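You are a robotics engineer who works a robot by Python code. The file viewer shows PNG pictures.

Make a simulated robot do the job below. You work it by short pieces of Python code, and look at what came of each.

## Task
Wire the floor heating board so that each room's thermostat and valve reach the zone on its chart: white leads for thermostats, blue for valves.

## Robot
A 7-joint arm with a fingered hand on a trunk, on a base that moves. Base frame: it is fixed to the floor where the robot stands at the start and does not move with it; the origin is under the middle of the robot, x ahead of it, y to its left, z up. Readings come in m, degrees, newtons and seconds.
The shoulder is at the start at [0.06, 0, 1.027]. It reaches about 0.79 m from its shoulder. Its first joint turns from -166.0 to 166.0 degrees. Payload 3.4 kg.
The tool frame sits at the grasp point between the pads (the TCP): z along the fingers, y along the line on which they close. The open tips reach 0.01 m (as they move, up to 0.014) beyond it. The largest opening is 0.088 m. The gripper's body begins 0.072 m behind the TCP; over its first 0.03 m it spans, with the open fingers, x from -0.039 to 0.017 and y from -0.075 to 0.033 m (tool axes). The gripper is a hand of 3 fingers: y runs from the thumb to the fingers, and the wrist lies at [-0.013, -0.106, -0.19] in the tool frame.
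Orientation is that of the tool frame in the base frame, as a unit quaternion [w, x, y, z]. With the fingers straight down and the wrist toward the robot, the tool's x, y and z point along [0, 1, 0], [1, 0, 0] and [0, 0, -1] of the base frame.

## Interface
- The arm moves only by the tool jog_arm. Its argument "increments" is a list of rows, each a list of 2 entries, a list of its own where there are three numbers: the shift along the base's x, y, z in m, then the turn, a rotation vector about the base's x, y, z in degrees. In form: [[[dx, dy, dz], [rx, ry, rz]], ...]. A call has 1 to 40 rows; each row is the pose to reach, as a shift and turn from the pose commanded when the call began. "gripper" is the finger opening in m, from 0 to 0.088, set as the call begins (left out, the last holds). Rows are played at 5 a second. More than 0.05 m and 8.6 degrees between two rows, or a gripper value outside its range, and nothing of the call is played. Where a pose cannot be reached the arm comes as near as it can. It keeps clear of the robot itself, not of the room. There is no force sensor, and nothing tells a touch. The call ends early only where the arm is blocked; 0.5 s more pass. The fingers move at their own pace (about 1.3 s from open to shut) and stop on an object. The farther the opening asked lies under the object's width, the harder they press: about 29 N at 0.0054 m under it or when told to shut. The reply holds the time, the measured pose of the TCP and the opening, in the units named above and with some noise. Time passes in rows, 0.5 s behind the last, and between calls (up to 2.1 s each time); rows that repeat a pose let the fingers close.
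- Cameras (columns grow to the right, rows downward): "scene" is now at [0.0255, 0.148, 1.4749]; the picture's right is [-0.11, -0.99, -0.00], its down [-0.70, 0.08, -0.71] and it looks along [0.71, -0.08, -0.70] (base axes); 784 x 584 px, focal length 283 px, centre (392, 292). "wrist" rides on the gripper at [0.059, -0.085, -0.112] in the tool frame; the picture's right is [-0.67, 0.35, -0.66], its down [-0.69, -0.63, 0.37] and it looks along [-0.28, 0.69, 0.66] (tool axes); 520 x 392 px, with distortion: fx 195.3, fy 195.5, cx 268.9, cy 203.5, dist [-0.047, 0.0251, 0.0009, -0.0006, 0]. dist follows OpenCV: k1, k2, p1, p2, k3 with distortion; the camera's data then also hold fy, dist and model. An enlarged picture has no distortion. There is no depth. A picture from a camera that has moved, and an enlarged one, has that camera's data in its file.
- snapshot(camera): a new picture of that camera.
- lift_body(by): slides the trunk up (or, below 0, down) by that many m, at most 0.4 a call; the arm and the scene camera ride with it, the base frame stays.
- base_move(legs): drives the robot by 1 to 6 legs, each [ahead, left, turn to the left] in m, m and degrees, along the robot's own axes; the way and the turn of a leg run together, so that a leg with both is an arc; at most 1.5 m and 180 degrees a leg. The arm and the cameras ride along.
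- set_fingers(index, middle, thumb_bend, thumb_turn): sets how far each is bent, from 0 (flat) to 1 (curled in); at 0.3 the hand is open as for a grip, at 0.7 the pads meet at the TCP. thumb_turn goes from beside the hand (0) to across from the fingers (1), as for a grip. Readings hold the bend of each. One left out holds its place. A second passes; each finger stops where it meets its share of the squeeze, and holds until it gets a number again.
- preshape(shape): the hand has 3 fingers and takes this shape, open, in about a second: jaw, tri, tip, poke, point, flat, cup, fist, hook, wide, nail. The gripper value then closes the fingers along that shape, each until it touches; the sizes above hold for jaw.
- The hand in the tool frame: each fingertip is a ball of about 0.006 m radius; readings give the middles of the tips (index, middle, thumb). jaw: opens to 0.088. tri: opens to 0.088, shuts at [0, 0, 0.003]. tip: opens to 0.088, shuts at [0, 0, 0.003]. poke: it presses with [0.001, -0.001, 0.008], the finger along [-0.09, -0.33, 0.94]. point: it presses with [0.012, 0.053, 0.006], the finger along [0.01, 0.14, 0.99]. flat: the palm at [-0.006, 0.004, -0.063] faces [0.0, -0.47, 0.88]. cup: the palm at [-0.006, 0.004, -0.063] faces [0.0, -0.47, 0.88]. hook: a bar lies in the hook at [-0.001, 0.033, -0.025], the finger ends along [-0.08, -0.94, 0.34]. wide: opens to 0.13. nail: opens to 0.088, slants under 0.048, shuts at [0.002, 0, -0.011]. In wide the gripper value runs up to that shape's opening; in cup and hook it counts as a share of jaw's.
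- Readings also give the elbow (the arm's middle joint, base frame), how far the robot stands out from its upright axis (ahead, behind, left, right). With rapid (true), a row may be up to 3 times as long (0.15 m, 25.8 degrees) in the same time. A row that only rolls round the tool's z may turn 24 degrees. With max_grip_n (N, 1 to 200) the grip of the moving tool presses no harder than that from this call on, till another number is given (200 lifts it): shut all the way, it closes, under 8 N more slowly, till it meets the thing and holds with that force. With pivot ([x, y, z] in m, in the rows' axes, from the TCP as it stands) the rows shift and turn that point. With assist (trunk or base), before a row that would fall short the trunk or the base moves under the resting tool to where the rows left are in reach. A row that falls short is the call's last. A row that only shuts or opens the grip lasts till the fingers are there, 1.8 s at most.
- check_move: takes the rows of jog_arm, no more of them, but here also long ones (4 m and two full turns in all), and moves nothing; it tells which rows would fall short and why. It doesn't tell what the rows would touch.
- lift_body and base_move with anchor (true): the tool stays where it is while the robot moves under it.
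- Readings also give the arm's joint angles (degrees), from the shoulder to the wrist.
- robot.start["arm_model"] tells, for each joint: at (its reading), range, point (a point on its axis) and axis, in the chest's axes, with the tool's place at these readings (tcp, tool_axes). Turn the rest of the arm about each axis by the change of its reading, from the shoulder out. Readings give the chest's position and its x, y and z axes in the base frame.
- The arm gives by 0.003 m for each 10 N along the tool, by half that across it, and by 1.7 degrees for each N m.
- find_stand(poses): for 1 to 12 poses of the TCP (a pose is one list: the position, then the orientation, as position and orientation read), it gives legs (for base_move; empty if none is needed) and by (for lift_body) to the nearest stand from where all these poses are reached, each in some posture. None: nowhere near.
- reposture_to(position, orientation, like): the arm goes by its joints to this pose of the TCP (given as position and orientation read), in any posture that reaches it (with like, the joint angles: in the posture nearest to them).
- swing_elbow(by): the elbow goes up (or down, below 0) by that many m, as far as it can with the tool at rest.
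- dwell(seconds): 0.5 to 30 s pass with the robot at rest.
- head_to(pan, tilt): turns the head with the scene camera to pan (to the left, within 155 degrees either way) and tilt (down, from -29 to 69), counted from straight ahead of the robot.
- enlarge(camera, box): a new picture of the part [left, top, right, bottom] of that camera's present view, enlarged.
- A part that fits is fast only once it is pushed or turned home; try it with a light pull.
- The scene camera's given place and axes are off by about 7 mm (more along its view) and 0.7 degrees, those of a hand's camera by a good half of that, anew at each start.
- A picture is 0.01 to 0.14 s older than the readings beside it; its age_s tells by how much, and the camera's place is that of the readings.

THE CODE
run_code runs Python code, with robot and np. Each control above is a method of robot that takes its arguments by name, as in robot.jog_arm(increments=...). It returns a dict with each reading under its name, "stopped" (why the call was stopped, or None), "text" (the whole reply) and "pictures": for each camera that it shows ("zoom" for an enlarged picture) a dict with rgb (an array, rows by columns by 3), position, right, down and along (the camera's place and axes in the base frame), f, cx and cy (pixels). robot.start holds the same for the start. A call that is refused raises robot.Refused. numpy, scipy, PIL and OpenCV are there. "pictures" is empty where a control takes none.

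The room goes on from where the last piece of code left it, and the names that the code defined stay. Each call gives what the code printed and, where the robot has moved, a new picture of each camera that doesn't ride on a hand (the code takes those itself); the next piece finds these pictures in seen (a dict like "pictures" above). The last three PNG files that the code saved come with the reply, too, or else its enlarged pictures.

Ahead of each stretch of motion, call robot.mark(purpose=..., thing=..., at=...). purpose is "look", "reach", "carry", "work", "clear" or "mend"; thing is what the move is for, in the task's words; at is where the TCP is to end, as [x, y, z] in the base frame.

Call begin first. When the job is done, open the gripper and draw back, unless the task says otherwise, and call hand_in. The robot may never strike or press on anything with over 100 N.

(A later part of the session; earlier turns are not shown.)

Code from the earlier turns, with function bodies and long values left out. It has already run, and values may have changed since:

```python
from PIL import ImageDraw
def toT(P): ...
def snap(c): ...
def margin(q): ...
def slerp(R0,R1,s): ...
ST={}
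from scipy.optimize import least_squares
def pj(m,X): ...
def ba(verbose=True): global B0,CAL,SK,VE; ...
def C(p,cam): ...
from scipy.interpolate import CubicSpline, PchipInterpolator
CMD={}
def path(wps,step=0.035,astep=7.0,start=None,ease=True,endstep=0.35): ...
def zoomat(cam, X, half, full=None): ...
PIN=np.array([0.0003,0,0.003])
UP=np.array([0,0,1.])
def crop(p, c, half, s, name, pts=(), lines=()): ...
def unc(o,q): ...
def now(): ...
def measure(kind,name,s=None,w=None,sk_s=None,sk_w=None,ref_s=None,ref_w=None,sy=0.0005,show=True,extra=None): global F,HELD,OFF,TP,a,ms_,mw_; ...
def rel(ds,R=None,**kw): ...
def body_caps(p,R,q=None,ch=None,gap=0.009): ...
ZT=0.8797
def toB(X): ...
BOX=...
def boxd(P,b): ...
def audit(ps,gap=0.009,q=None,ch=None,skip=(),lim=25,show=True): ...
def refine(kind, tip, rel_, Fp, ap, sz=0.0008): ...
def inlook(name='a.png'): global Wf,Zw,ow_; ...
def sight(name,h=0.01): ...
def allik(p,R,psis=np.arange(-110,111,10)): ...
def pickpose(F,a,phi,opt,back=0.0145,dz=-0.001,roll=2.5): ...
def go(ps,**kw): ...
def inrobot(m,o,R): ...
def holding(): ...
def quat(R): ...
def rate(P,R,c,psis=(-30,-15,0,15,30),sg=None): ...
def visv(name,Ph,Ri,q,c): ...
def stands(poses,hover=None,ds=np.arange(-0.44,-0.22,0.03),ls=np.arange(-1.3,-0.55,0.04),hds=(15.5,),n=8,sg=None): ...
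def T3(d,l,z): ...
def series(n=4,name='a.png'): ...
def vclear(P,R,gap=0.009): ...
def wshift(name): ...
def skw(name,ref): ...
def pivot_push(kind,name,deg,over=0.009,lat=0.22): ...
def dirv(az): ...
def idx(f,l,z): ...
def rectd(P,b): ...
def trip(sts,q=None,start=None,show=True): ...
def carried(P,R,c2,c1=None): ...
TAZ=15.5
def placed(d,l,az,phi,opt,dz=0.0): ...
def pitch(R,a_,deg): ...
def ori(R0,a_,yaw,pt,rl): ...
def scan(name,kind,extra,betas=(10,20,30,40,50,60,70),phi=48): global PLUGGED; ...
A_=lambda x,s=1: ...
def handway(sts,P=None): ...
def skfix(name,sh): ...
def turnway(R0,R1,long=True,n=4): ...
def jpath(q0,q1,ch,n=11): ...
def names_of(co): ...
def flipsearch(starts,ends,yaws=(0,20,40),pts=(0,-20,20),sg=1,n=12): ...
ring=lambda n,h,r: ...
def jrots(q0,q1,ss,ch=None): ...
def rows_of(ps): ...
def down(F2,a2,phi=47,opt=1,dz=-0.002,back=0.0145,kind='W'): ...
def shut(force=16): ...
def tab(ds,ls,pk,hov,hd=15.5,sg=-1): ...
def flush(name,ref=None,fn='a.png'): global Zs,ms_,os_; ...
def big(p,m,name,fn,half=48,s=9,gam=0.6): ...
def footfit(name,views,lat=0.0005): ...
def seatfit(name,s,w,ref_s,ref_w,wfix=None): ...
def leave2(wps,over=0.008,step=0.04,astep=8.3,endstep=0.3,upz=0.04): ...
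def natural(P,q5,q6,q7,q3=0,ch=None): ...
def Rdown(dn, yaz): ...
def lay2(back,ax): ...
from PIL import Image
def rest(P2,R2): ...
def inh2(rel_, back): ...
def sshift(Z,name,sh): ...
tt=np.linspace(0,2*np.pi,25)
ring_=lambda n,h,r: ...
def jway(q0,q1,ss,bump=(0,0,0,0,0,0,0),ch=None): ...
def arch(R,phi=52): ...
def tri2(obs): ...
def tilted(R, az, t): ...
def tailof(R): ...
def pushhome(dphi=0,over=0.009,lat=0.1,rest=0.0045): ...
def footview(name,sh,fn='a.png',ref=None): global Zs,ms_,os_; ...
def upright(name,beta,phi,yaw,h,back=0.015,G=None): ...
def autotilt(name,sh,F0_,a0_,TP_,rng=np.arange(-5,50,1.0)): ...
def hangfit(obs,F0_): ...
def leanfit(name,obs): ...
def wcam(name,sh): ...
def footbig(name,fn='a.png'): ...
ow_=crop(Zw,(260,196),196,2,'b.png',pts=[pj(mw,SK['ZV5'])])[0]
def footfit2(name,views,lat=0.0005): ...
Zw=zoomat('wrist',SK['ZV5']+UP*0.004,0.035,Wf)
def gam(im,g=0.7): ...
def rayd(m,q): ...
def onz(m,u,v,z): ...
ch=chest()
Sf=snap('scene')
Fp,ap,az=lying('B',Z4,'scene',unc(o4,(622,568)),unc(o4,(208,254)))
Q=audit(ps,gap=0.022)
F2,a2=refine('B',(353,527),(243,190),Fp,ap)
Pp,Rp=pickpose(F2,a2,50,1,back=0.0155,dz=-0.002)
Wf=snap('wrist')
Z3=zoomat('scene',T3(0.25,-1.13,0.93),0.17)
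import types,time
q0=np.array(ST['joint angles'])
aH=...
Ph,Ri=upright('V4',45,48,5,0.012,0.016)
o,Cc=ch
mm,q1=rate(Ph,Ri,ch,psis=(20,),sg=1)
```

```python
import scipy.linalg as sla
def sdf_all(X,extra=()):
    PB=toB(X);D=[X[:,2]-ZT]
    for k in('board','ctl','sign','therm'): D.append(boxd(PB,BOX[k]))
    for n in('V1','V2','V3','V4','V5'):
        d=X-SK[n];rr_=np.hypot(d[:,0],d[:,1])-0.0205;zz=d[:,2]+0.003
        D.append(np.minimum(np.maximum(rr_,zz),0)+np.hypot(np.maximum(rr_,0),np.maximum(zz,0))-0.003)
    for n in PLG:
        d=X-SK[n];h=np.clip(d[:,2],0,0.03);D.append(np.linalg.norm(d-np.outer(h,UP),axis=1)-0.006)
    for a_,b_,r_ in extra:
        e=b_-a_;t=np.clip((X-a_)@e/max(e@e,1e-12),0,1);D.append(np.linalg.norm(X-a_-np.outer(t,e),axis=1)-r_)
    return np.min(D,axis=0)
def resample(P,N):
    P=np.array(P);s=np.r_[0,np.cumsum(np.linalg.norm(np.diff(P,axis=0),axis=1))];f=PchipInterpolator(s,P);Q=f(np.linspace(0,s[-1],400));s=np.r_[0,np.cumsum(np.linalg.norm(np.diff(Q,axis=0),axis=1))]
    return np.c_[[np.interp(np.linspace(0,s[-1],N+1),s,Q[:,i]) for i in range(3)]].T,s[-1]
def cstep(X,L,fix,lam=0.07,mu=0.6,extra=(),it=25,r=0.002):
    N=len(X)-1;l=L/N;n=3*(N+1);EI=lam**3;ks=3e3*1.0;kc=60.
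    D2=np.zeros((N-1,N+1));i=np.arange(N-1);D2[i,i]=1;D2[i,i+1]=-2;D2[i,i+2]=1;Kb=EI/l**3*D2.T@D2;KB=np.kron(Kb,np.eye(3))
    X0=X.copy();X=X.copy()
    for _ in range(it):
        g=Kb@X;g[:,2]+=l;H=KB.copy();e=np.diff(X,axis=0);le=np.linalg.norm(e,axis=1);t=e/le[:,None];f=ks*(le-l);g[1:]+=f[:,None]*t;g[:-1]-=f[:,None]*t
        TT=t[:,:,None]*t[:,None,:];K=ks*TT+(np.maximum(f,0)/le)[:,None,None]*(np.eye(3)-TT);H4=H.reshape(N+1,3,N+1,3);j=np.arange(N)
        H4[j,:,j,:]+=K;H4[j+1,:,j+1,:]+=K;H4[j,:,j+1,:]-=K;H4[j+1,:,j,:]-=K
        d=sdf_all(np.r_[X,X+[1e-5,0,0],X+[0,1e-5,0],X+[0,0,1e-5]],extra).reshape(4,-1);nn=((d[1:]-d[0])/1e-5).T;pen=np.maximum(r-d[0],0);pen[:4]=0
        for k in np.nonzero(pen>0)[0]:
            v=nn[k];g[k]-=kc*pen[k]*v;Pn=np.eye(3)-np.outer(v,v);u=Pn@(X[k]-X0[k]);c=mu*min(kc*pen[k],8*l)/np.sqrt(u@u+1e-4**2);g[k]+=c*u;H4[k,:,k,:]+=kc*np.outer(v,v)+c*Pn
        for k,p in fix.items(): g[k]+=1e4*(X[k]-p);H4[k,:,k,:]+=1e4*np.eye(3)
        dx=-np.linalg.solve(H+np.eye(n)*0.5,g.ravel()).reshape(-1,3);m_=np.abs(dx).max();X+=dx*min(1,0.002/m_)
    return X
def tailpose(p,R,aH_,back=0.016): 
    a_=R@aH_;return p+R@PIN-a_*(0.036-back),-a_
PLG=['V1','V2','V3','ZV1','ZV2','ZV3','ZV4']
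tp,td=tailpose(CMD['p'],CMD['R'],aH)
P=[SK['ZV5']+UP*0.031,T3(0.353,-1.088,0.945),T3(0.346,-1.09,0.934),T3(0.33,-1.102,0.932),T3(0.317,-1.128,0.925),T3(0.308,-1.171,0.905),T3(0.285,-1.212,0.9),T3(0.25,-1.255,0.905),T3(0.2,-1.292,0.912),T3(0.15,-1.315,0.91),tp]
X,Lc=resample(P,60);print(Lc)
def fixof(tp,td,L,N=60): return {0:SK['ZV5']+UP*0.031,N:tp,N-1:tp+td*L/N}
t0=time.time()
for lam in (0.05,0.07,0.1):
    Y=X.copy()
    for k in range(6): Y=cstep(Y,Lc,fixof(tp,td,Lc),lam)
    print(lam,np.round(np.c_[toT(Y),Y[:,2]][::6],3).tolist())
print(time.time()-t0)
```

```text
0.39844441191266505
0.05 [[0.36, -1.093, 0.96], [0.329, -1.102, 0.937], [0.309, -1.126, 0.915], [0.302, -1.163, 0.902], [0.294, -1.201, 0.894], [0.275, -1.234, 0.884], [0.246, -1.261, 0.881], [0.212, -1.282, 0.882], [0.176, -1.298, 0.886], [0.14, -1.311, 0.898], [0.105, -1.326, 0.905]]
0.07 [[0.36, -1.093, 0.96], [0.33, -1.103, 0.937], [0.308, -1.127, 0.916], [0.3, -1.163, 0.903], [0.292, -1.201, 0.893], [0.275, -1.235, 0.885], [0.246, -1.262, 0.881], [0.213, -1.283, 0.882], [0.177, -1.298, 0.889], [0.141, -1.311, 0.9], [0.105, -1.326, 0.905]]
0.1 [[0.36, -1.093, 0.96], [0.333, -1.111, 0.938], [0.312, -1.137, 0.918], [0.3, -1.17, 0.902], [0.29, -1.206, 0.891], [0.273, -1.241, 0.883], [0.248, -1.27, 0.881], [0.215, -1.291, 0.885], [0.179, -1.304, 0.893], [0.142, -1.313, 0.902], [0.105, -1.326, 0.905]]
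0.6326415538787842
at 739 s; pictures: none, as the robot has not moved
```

```python
def simcarry(ps,lam,X=X,L=Lc,hand=True):
    Y=X.copy();prev=(CMD['p'],CMD['R']);out=[]
    for k in range(3): Y=cstep(Y,L,fixof(*tailpose(*prev,aH),L),lam)
    for p,R in ps:
        for s in(0.33,0.67,1):
            pp,RR=prev[0]+(p-prev[0])*s,slerp(prev[1],R,s);Y=cstep(Y,L,fixof(*tailpose(pp,RR,aH),L),lam,it=20)
        prev=(p,R);N=len(Y)-1;l=L/N;Mv=lam**3/l**2*np.cross((Y[N-1]-Y[N])/l,Y[N-2]-Y[N-1])
        out.append((Y.copy(),Mv@R[:,1]*1e3,np.linalg.norm(Mv)*1e3))
    for k in range(5): Y=cstep(Y,L,fixof(*tailpose(*prev,aH),L),lam)
    out.append((Y,0,0));return out
def plotsim(res,fn):
    W_=Image.new('RGB',(520*len(res),900),'white');d=ImageDraw.Draw(W_)
    for j,out in enumerate(res):
        top=lambda P:[(520*j+(-0.9-l)*1050,(0.45-dd)*1050) for dd,l in np.atleast_2d(toT(P))]
        side=lambda P:[(520*j+(-0.9-l)*1050,880-(z-0.87)*1050) for (dd,l),z in zip(np.atleast_2d(toT(P)),np.atleast_2d(P)[:,2])]
        for n in('V1','V2','V3','V4','V5','ZV1','ZV2','ZV3','ZV4','ZV5'):
            (u,v),=top(SK[n]);r_=24 if n[0]=='V' else 6;d.ellipse([u-r_,v-r_,u+r_,v+r_],outline='black');(u,v),=side(SK[n]);d.line([u-r_,v,u+r_,v],fill='black')
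        for i,(Y,_,_) in enumerate(out):
            if i%3 and i<len(out)-1: continue
            c=(255,0,0) if i==len(out)-1 else (150,int(220-120*i/len(out)),255);d.line(top(Y),fill=c,width=3 if i==len(out)-1 else 1);d.line(side(Y),fill=c,width=3 if i==len(out)-1 else 1)
    W_.save(fn)
RJ=dict(zip((2,3,4,5,6,7,8),jrots(q0,q1,(0.2,0.3,0.4,0.5,0.6,0.7,0.8))))
pA=path([(T3(0.1,-1.25,0.99),RJ[2]),(T3(0.12,-1.1,1.07),RJ[4]),(T3(0.18,-1.0,1.07),tilted(Ri,50,35)),(T3(0.235,-1.06,1.02),tilted(Ri,90,22)),(Ph+UP*0.012,tilted(Ri,90,6)),(Ph,Ri)])
pB=path([(T3(0.12,-1.29,0.98),RJ[3]),(T3(0.22,-1.2,1.03),tilted(Ri,-20,35)),(T3(0.25,-1.125,1.0),tilted(Ri,-20,15)),(Ph,Ri)])
pC=path([(T3(0.1,-1.25,0.99),RJ[2]),(T3(0.13,-1.12,1.08),RJ[4]),(T3(0.21,-1.08,1.1),tilted(Ri,60,35)),(T3(0.25,-1.1,1.03),tilted(Ri,90,22)),(Ph+UP*0.012,tilted(Ri,90,6)),(Ph,Ri)])
for lam,fn_ in((0.05,'a.png'),(0.08,'b.png')):
    res=[simcarry(p_,lam) for p_ in(pA,pB,pC)];plotsim(res,fn_)
    for o_ in res: print(lam,len(o_),np.round([x[1] for x in o_],1))
```

```text
0.05 24 [-2.8 -3.5 -4.  -4.4 -4.7 -5.1 -4.9 -4.6 -4.1 -2.9 -2.  -1.5 -3.9 -4.  -4.7 -5.8 -8.  -8.  -6.1 -5.  -4.6 -4.3 -4.1  0. ]
0.05 21 [-2.7 -3.3 -3.8 -4.1 -4.3 -4.4 -4.3 -4.3 -4.2 -3.7 -2.6 -1.5 -0.2  1.2  2.5  4.   5.7  7.4  7.9  8.   0. ]
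0.05 24 [-2.8 -3.4 -4.  -4.4 -4.7 -5.1 -4.9 -4.6 -4.2 -3.1 -3.2 -3.6 -4.1 -5.1 -6.6 -8.4 -9.1 -7.9 -4.2 -2.7 -1.4  0.1  1.3  0. ]
0.08 24 [ -6.   -7.3  -8.2  -8.5  -7.   -5.4  -5.2  -6.   -6.8  -4.1  -2.3  -3.3  -5.4  -8.1  -9.5 -12.5 -17.1 -18.9 -14.3 -11.7 -10.9 -10.4 -10.    0. ]
0.08 21 [-5.9 -7.  -7.9 -8.3 -8.1 -6.8 -5.2 -4.1 -3.8 -3.5 -3.3 -2.4 -0.6  2.4  5.9  9.8 13.1 14.8 15.7 16.1  0. ]
0.08 24 [ -6.   -7.2  -8.1  -8.4  -6.9  -5.3  -4.9  -5.6  -6.7  -3.7  -4.2  -5.8  -7.5 -10.2 -15.7 -22.1 -20.6 -13.1   0.7   5.5   9.8  11.9  12.7   0. ]
at 739 s; pictures: a.png, b.png
```

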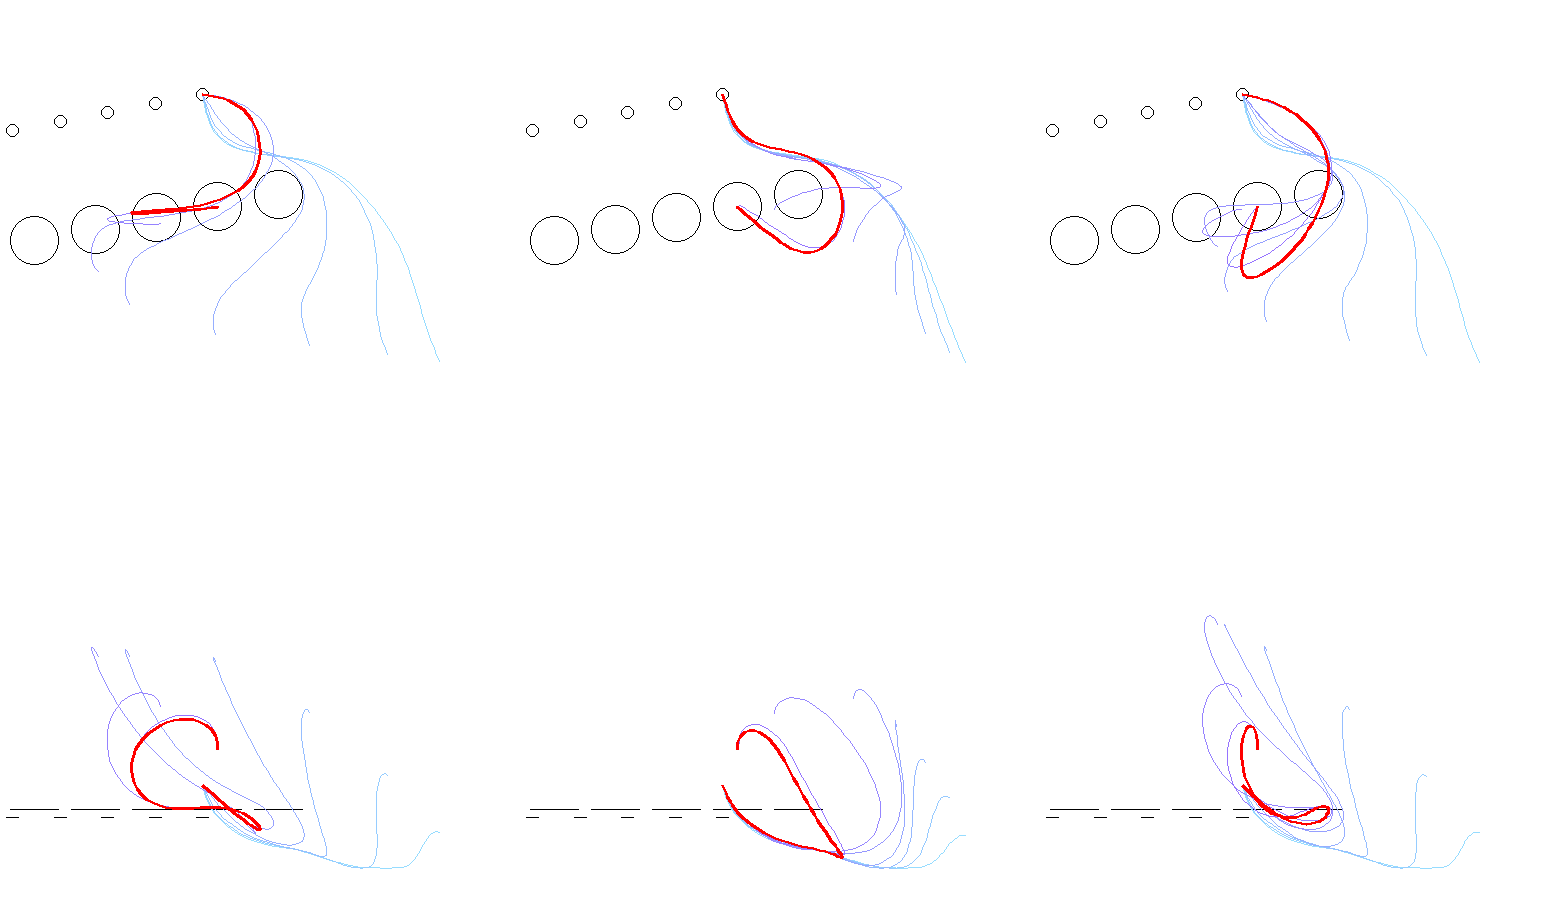

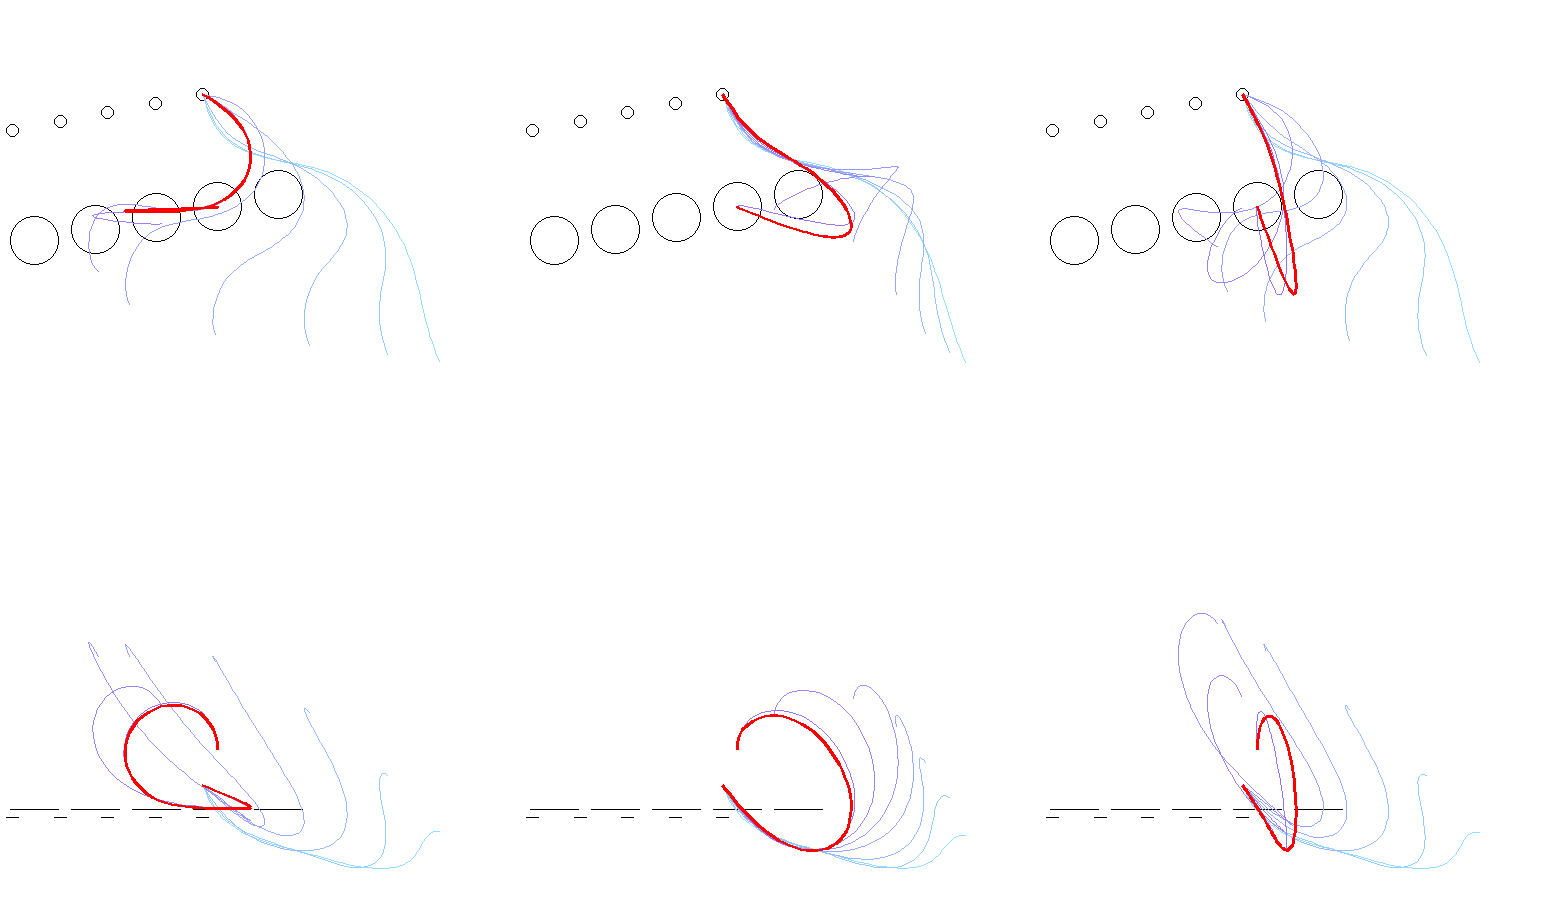

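```python
STAT=[(T3(0.351,-1.048,0.965),T3(0.335,-1.05,0.985),0.002),(T3(0.335,-1.05,0.985),T3(0.3,-1.04,0.965),0.002),(T3(0.3,-1.04,0.965),T3(0.25,-1.025,0.92),0.002)]
def simcarry(ps,lam,X=X,L=Lc,mu=0.8):
    Y=X.copy();prev=(CMD['p'],CMD['R']);out=[]
    for k in range(3): Y=cstep(Y,L,fixof(*tailpose(*prev,aH),L),lam)
    for p,R in ps:
        for s in(0.33,0.67,1):
            pp,RR=prev[0]+(p-prev[0])*s,slerp(prev[1],R,s);ex=[(c[0],c[1],c[2]) for c in body_caps(pp,RR) if c[3]!='tip']
            Y=cstep(Y,L,fixof(*tailpose(pp,RR,aH),L),lam,it=14,extra=ex+STAT,mu=mu)
        prev=(p,R);N=len(Y)-1;l=L/N;Mv=lam**3/l**2*np.cross((Y[N-1]-Y[N])/l,Y[N-2]-Y[N-1])
        out.append((Y.copy(),Mv@R[:,1]*1e3,np.linalg.norm(Mv)*1e3))
    for s in np.linspace(0,1,8): Y=cstep(Y,L,fixof(tailpose(*prev,aH)[0]*(1-s)+s*(SK['V4']+UP*0.036),UP,L),lam,extra=STAT,mu=mu)
    out.append((Y,0,0));return out
pB=path([(T3(0.14,-1.3,0.97),RJ[3]),(T3(0.3,-1.23,1.01),tilted(Ri,-10,30)),(T3(0.29,-1.14,1.01),tilted(Ri,-10,20)),(Ph+UP*0.01,tilted(Ri,-10,8)),(Ph,Ri)])
pD=path([(T3(0.14,-1.3,0.97),RJ[3]),(T3(0.28,-1.2,1.04),tilted(Ri,0,35)),(T3(0.3,-1.04,1.08),tilted(Ri,20,35)),(T3(0.26,-1.06,1.02),tilted(Ri,50,25)),(Ph+UP*0.012,tilted(Ri,50,8)),(Ph,Ri)])
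pE=path([(T3(0.14,-1.3,0.97),RJ[3]),(T3(0.28,-1.2,1.06),tilted(Ri,0,35)),(T3(0.3,-0.96,1.12),tilted(Ri,20,35)),(T3(0.25,-1.03,1.04),tilted(Ri,50,30)),(Ph+UP*0.012,tilted(Ri,50,8)),(Ph,Ri)])
for lam,fn_ in((0.05,'a.png'),(0.08,'b.png')):
    res=[simcarry(p_,lam) for p_ in(pB,pD,pE)];plotsim(res,fn_)
    for o_ in res: print(lam,len(o_),np.round([x[1] for x in o_],1))
```

```text
0.05 21 [-2.7 -3.2 -3.6 -3.8 -3.7 -3.4 -2.9 -2.7 -2.6 -2.8 -2.9 -2.7 -1.9 -0.5  0.3  0.7  1.   1.8  3.6  3.4  0. ]
0.05 26 [-2.6 -3.1 -3.4 -3.5 -3.3 -3.1 -2.8 -2.9 -2.9 -3.  -2.5 -2.3 -1.7 -1.7 -1.8 -1.9 -2.2 -4.  -4.7 -5.4 -5.9 -6.  -5.9 -5.7 -5.7  0. ]
0.05 30 [-2.6 -3.  -3.3 -3.3 -3.1 -3.  -2.8 -3.1 -3.4 -3.2 -2.9 -2.8 -2.2 -2.1 -2.  -1.9 -2.3 -3.2 -1.8 -0.5 -2.9 -7.2 -8.  -6.8 -6.1 -5.6 -5.4 -5.3 -5.2  0. ]
0.08 21 [-5.8 -6.8 -7.3 -7.3 -7.2 -6.1 -4.2 -3.3 -3.4 -4.3 -5.6 -6.3 -3.8  1.5  5.9  8.6 11.1 11.4 11.  10.8  0. ]
0.08 26 [-5.7 -6.5 -6.7 -6.7 -6.6 -6.1 -4.2 -3.3 -3.2 -3.9 -4.7 -4.7 -2.5 -1.4  0.4  2.3  4.6  7.2 10.7 10.2  9.6  9.1  9.6  9.5  9.6  0. ]
0.08 30 [-5.6 -6.3 -6.5 -6.4 -6.3 -5.9 -4.1 -3.4 -3.8 -4.9 -6.2 -6.5 -4.1 -1.7  0.6  3.   5.6  7.8  5.1 -0.4 -3.1 -5.  -6.3 -7.2 -7.7 -7.2 -3.9  2.9  4.3  0. ]
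at 739 s; pictures: a.png, b.png
```

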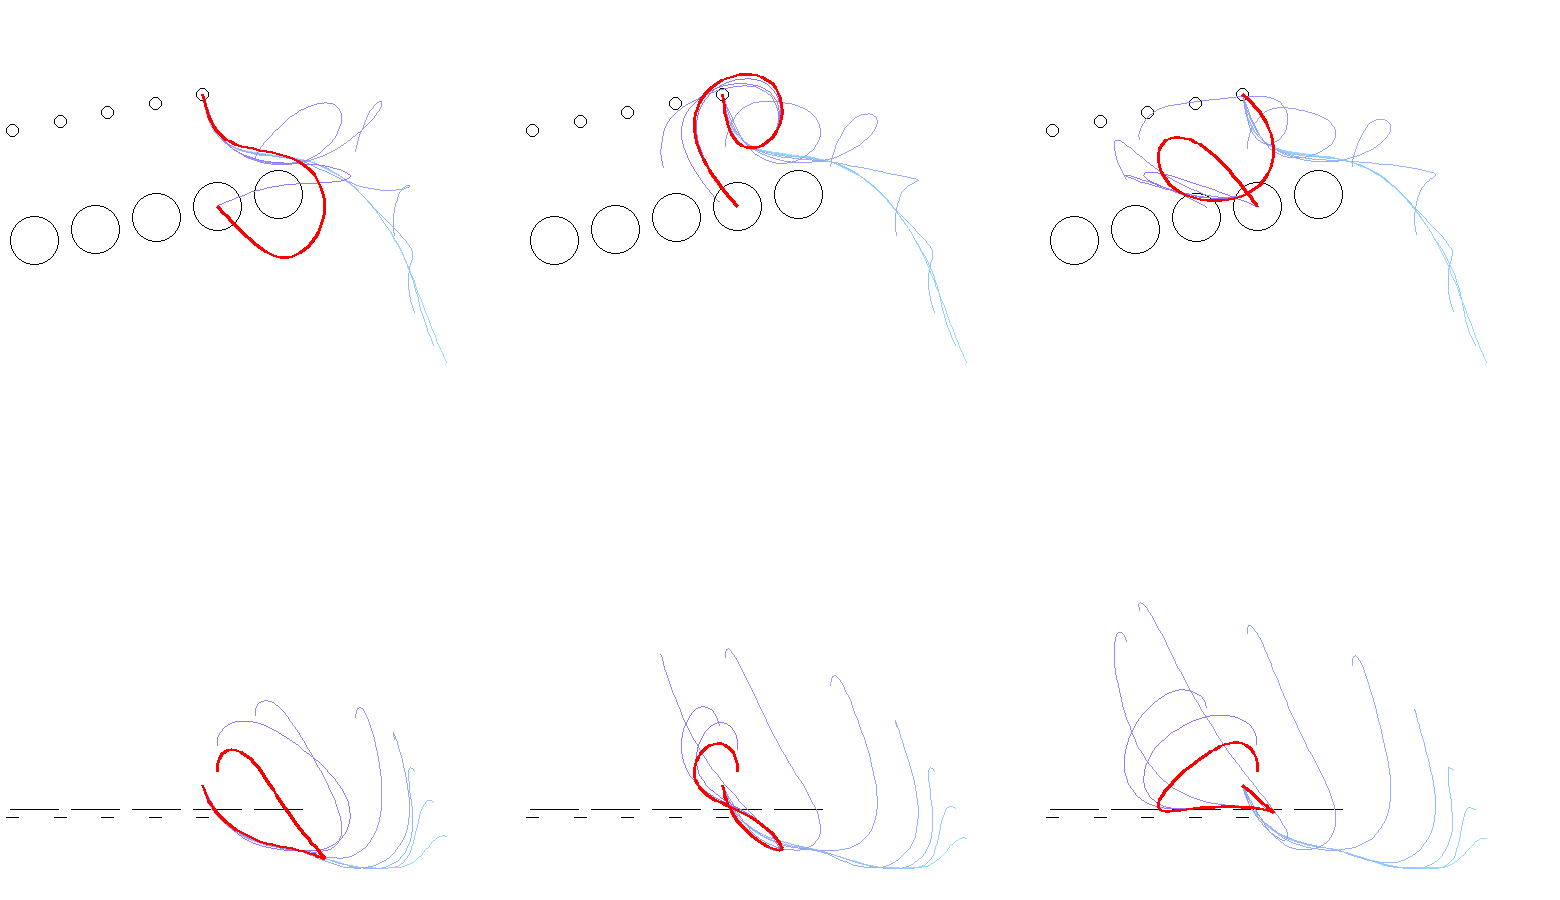

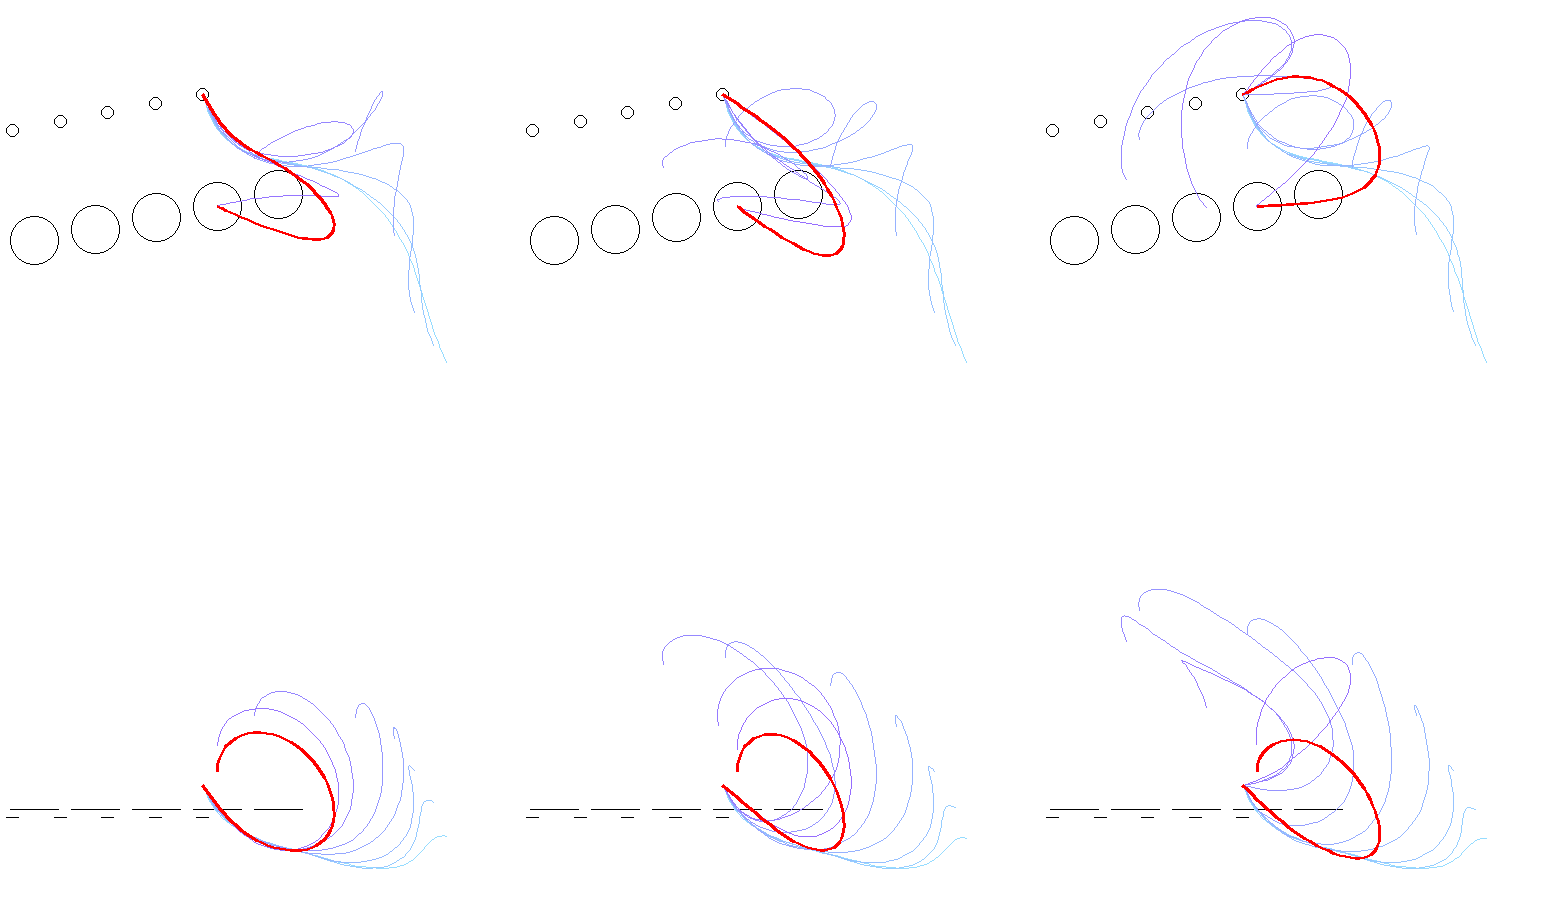

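```python
Ph,Ri=upright('V4',43,49,4,0.012,0.016)
ps=path([(T3(0.14,-1.3,0.968),RJ[3]),(T3(0.285,-1.225,1.008),tilted(Ri,-10,30)),(T3(0.283,-1.145,1.005),tilted(Ri,-10,18)),(Ph+UP*0.008,tilted(Ri,-10,5)),(Ph,Ri)])
Q=audit(ps);assert np.abs(Q[:,5]).min()>12
robot.mark(purpose='carry',thing='blue KITCHEN lead plug to the KITCHEN valve',at=[float(v) for v in Ph])
go(ps);print(holding());sight('V4',0.012)
```

```text
rows 20 end q [ 92.  58.  67. 109. -14.   8.  13.] err 0.0096 margin 13 max dq 23 min|q6| 8 {'table': (23.2, 'tip', 0)}
Traceback (most recent call last):
  File "code455", line 3, in <module>
    Q=audit(ps);assert np.abs(Q[:,5]).min()>12
                       ^^^^^^^^^^^^^^^^^^^^^^^
AssertionError
at 739 s; pictures: none, as the robot has not moved
```

```python
def tinfo(R):
    t_=-R@aH;z=R[:,2];return 'tail az %.0f tilt %.0f hand az %.0f'%((np.degrees(np.arctan2(t_[1],t_[0]))-TAZ+180)%360-180,np.degrees(np.arccos(t_[2])),np.degrees(np.arctan2(z[1],z[0]))-TAZ)
Ph,Ri=upright('V4',48,49,4,0.012,0.016)
W1,W2,W3=T3(0.14,-1.3,0.968),T3(0.28,-1.225,1.008),T3(0.283,-1.145,1.005)
R1=natural(W1,-55,55,50,20)[0];R2=natural(W2,-5,45,5,22)[0];R3=natural(W3,38,38,-30,24)[0]
for R in(R1,R2,R3,Ri): print(tinfo(R))
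ps=path([(W1,R1),(W2,R2),(W3,R3),(Ph,Ri)])
Q=audit(ps);print(np.round(Q[::2]))
res=[simcarry(ps,lam) for lam in(0.045,0.06,0.08)];plotsim(res,'a.png')
for o_ in res: print(np.round([x[1] for x in o_],1))
```

```text
tail az 29 tilt 69 hand az -175
tail az 51 tilt 34 hand az 95
tail az 75 tilt 12 hand az 74
tail az -167 tilt 3 hand az 62
rows 17 end q [ 93.  62.  69. 105. -18.  15.  11.] err 0.0000 margin 42 max dq 8 min|q6| 15 {}
[[ 49.  48.  19.  87. -79.  63.  72.]
 [ 54.  42.  26.  85. -67.  59.  58.]
 [ 58.  41.  33.  81. -56.  55.  46.]
 [ 60.  46.  40.  71. -47.  54.  35.]
 [ 61.  52.  47.  64. -40.  52.  25.]
 [ 68.  54.  55.  70. -33.  46.  18.]
 [ 77.  57.  64.  81. -26.  37.  12.]
 [ 86.  60.  68.  95. -20.  25.  11.]
 [ 93.  62.  69. 105. -18.  15.  11.]]
[-2.6 -3.2 -3.7 -4.  -4.4 -5.1 -5.6 -6.  -6.3 -6.6 -3.6 -4.  -3.6 -2.2 -1.2 -1.3 -1.   0. ]
[-4.  -4.6 -5.  -5.  -5.  -5.4 -5.5 -5.7 -6.1 -6.1 -5.2 -2.9  1.6  5.4  5.8  5.8  5.6  0. ]
[-6.2 -7.3 -8.2 -8.3 -6.4 -5.8 -6.6 -8.  -9.1 -9.  -6.3  0.3  9.4 11.3 11.5 10.9 10.9  0. ]
at 739 s; pictures: a.png
```

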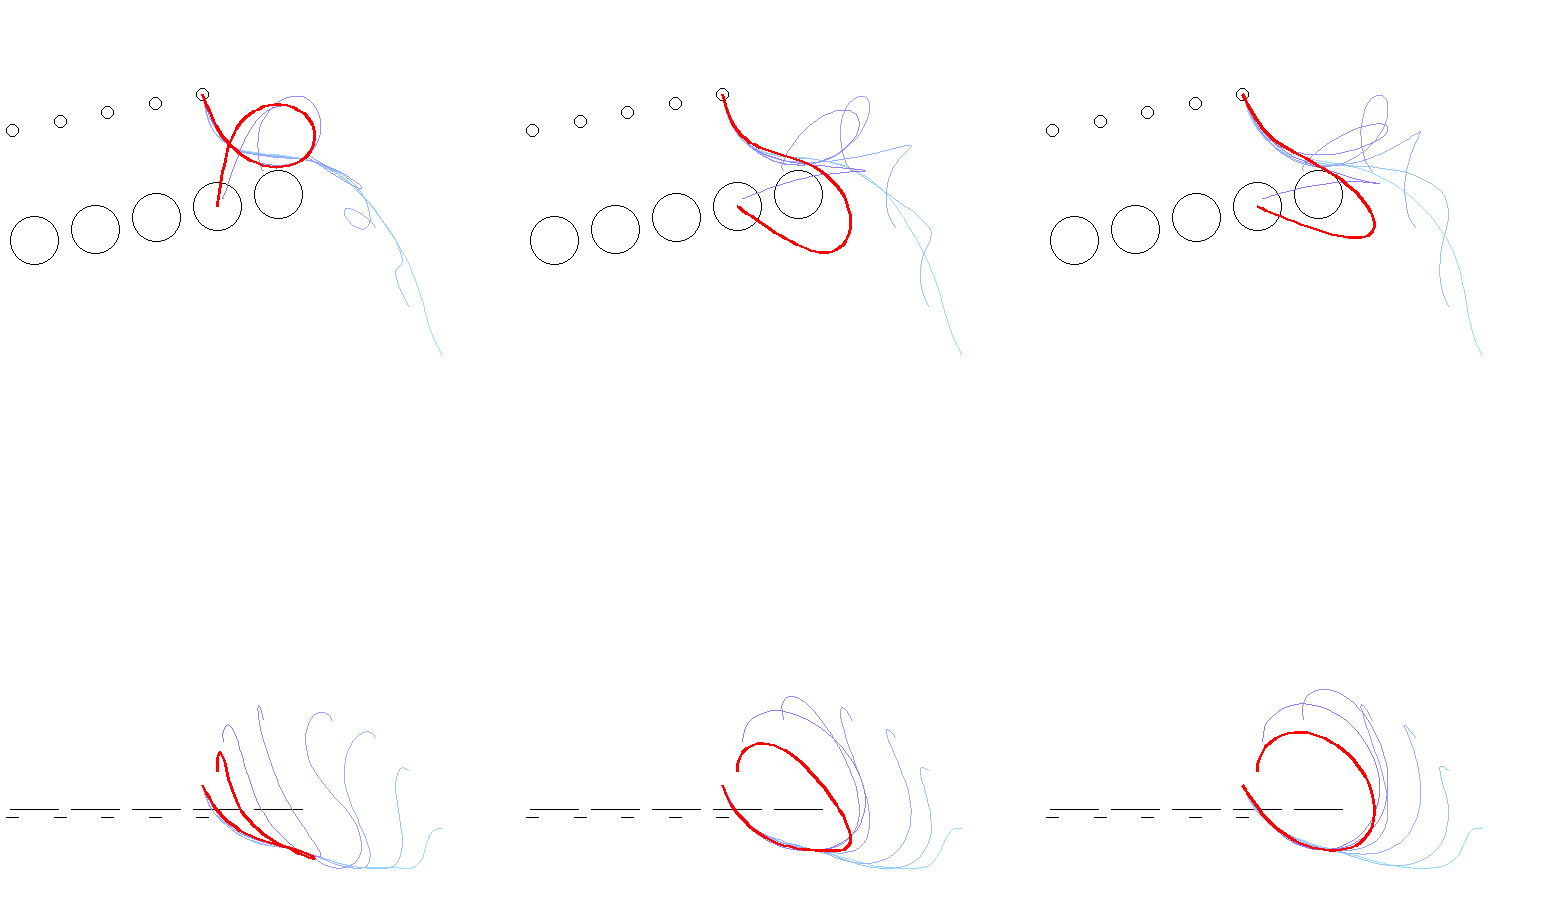

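```python
Ph,Ri=upright('V4',52,49,4,0.012,0.016)
R2b=slerp(R2,tilted(Ri,10,32),0.4)
ps=path([(W1,R1),(W2,R2b),(W3,R3),(Ph,Ri)])
Q=audit(ps);assert np.abs(Q[:,5]).min()>14
robot.mark(purpose='carry',thing='blue KITCHEN lead plug to the KITCHEN valve',at=[float(v) for v in Ph])
go(ps);print(holding());sight('V4',0.012)
```

```text
rows 17 end q [ 92.  65.  70. 102. -16.  20.   5.] err 0.0000 margin 45 max dq 10 min|q6| 20 {}
t 742.7 rows 17 stop None pos [ 0.7633 -0.466   0.9778] err mm [1.5 0.1 1.4] deg 0.4 gap 0.0075 q [92.9, 68.6, 72.8, 101.1, -27.1, 21.7, 13.4]
tips apart 0.0199 [0.0021 0.0065 0.0032] [-0.0058 -0.0134  0.0017]
True
at 743 s; pictures: scene, a.png, b.png, c.png
```

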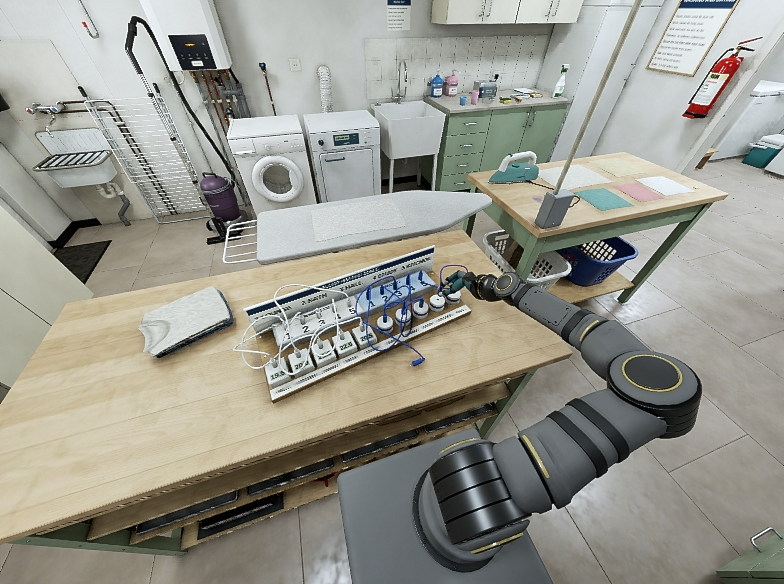

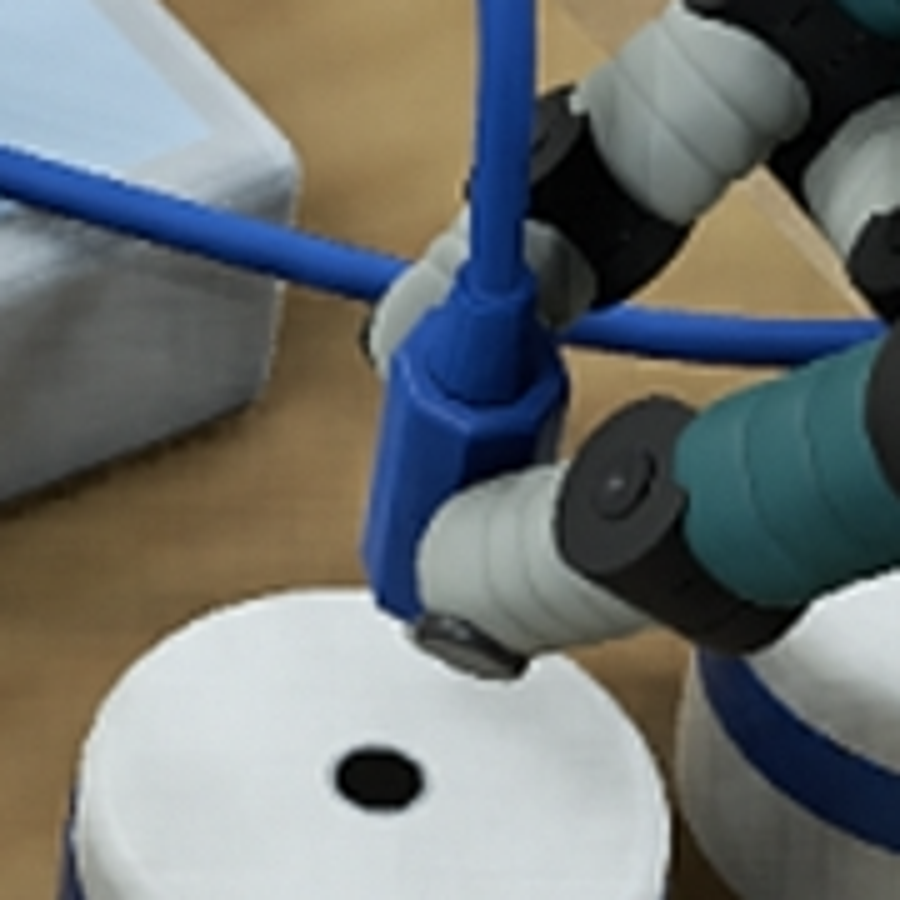

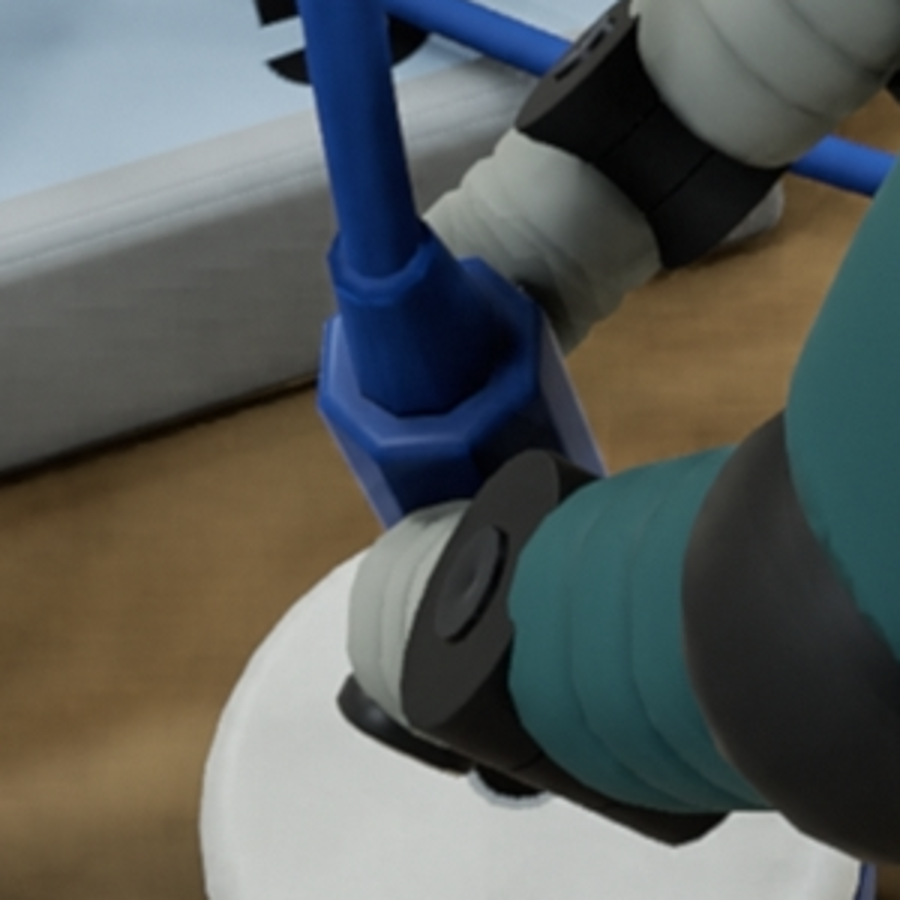

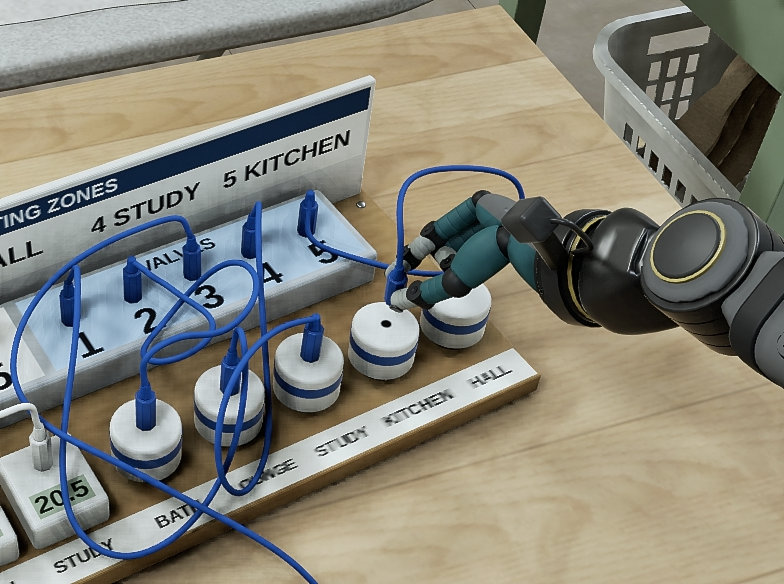

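```python
m=C(Zw,'wrist');circ_=lambda m,c,r:[pj(m,c+r*np.array([np.cos(t),np.sin(t),0])) for t in tt]
print(ow_,(pj(m,SK['V4'])-ow_[:2])*ow_[2])
Zw2=zoomat('wrist',SK['V4'],0.035,Wf);m2=C(Zw2,'wrist')
o3=crop(Zw2,(260,196),196,3,'a.png',lines=[circ_(m2,SK['V4'],0.0033),circ_(m2,SK['V4']-UP*0.003,0.0235)])[0]
```

```text
(103, 16, 3) [531.2518 771.9132]
at 743 s; pictures: a.png
```

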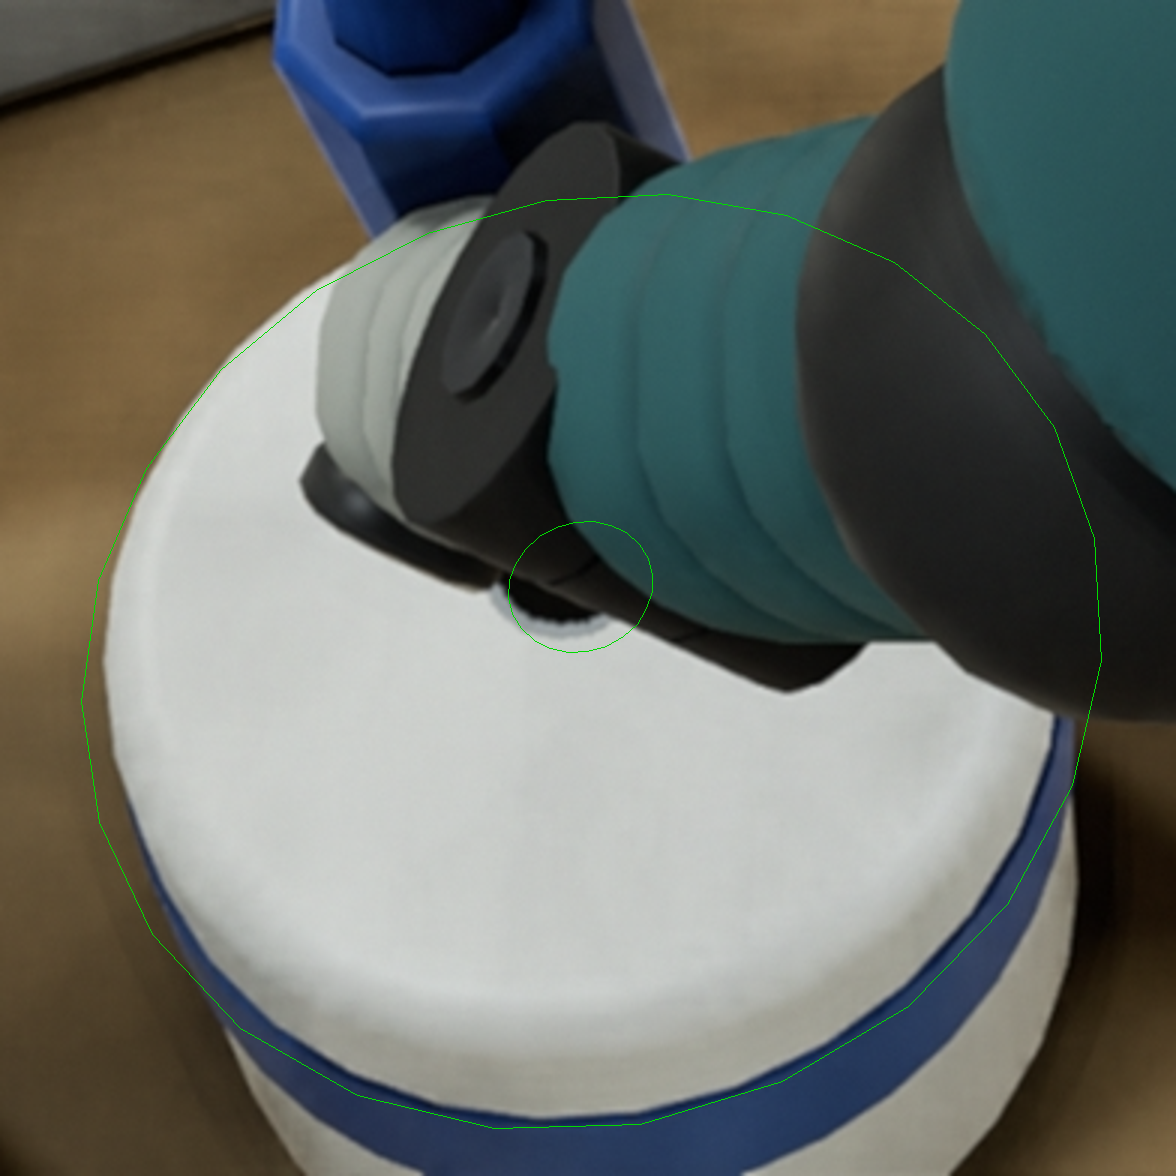

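```python
def arcshift(m,o,name,qs,r=0.00325):
    dep=(SK[name]-m['position'])@m['along']
    def res(x): return [(np.linalg.norm(onz(m,*(unc(o,q)-x*1e-3*m['f']/dep),SK[name][2])-SK[name])-r)*1e3 for q in qs]
    f=least_squares(res,[0.,0.]);print('shift',f.x,np.round(f.fun,2));return f.x
shw=arcshift(m2,o3,'V4',[(502,585),(513,602),(532,615),(565,622),(598,617)])
measure('B','V4',s=dict(rel=(497,277),back=(480,375)),w=dict(rel=(380,263),back=(432,352)),sk_w=skfix('V4',shw),sk_s=(380,778),sy=0.002)
```

```text
shift [-0.4961 -1.2949] [ 0.04  0.02 -0.04 -0.05  0.07]
scene socket shift mm [-1.0971 -0.3848]
wrist socket shift mm [-0.4961 -1.2949]
res [-0.4  2.5  0.7 -1.1  0.4 -1.6 -0.6  0.7  0.1  0.1  1.6] sd mm [0.86 0.76 0.45]
axis in tool [-0.7527  0.235   0.615 ] phi 52.1 pinch behind face 0.0167 outward 0.0005
pin end - socket mm [ 2.5052 -3.6428 10.7532] axis [ 0.1568 -0.0604 -0.9858]
at 743 s; pictures: c.png
```

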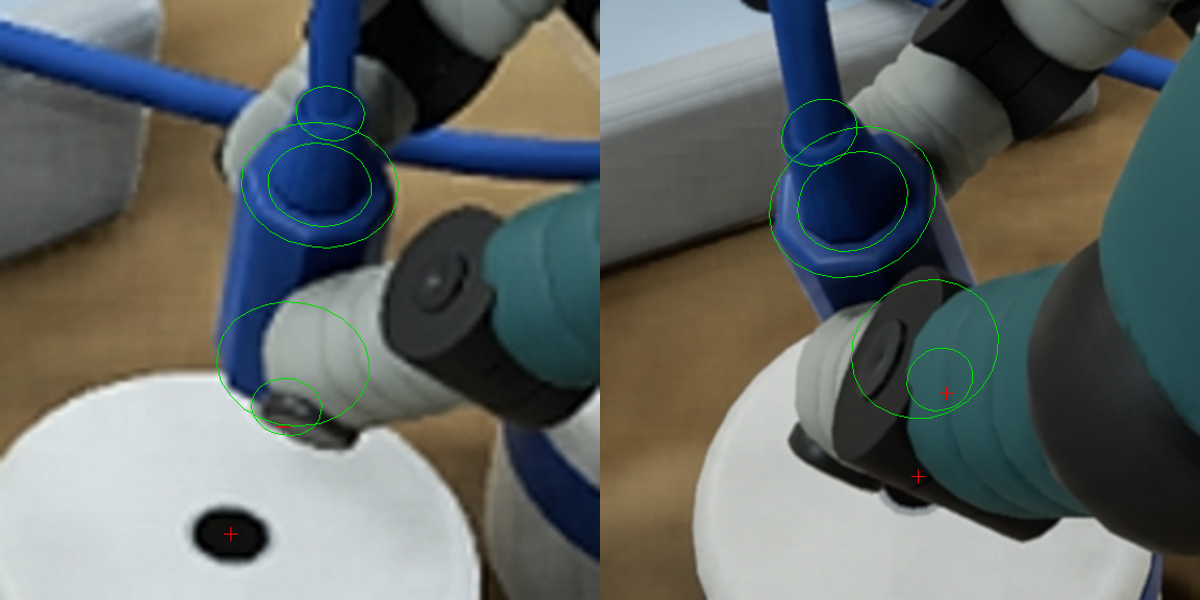

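```python
Zs=zoomat('scene',SK['V4']+UP*0.03,0.05,Sf);Zw=zoomat('wrist',SK['V4']+UP*0.03,0.03,Wf)
m=C(Zs,'scene');os_,im=crop(Zs,pj(m,SK['V4']+UP*0.028),72,8,None);gam(im,0.6).save('a.png')
m=C(Zw,'wrist');ow_,im=crop(Zw,pj(m,SK['V4']+UP*0.03),190,3,None);gam(im,0.6).save('b.png')
```

```text
at 743 s; pictures: a.png, b.png
```

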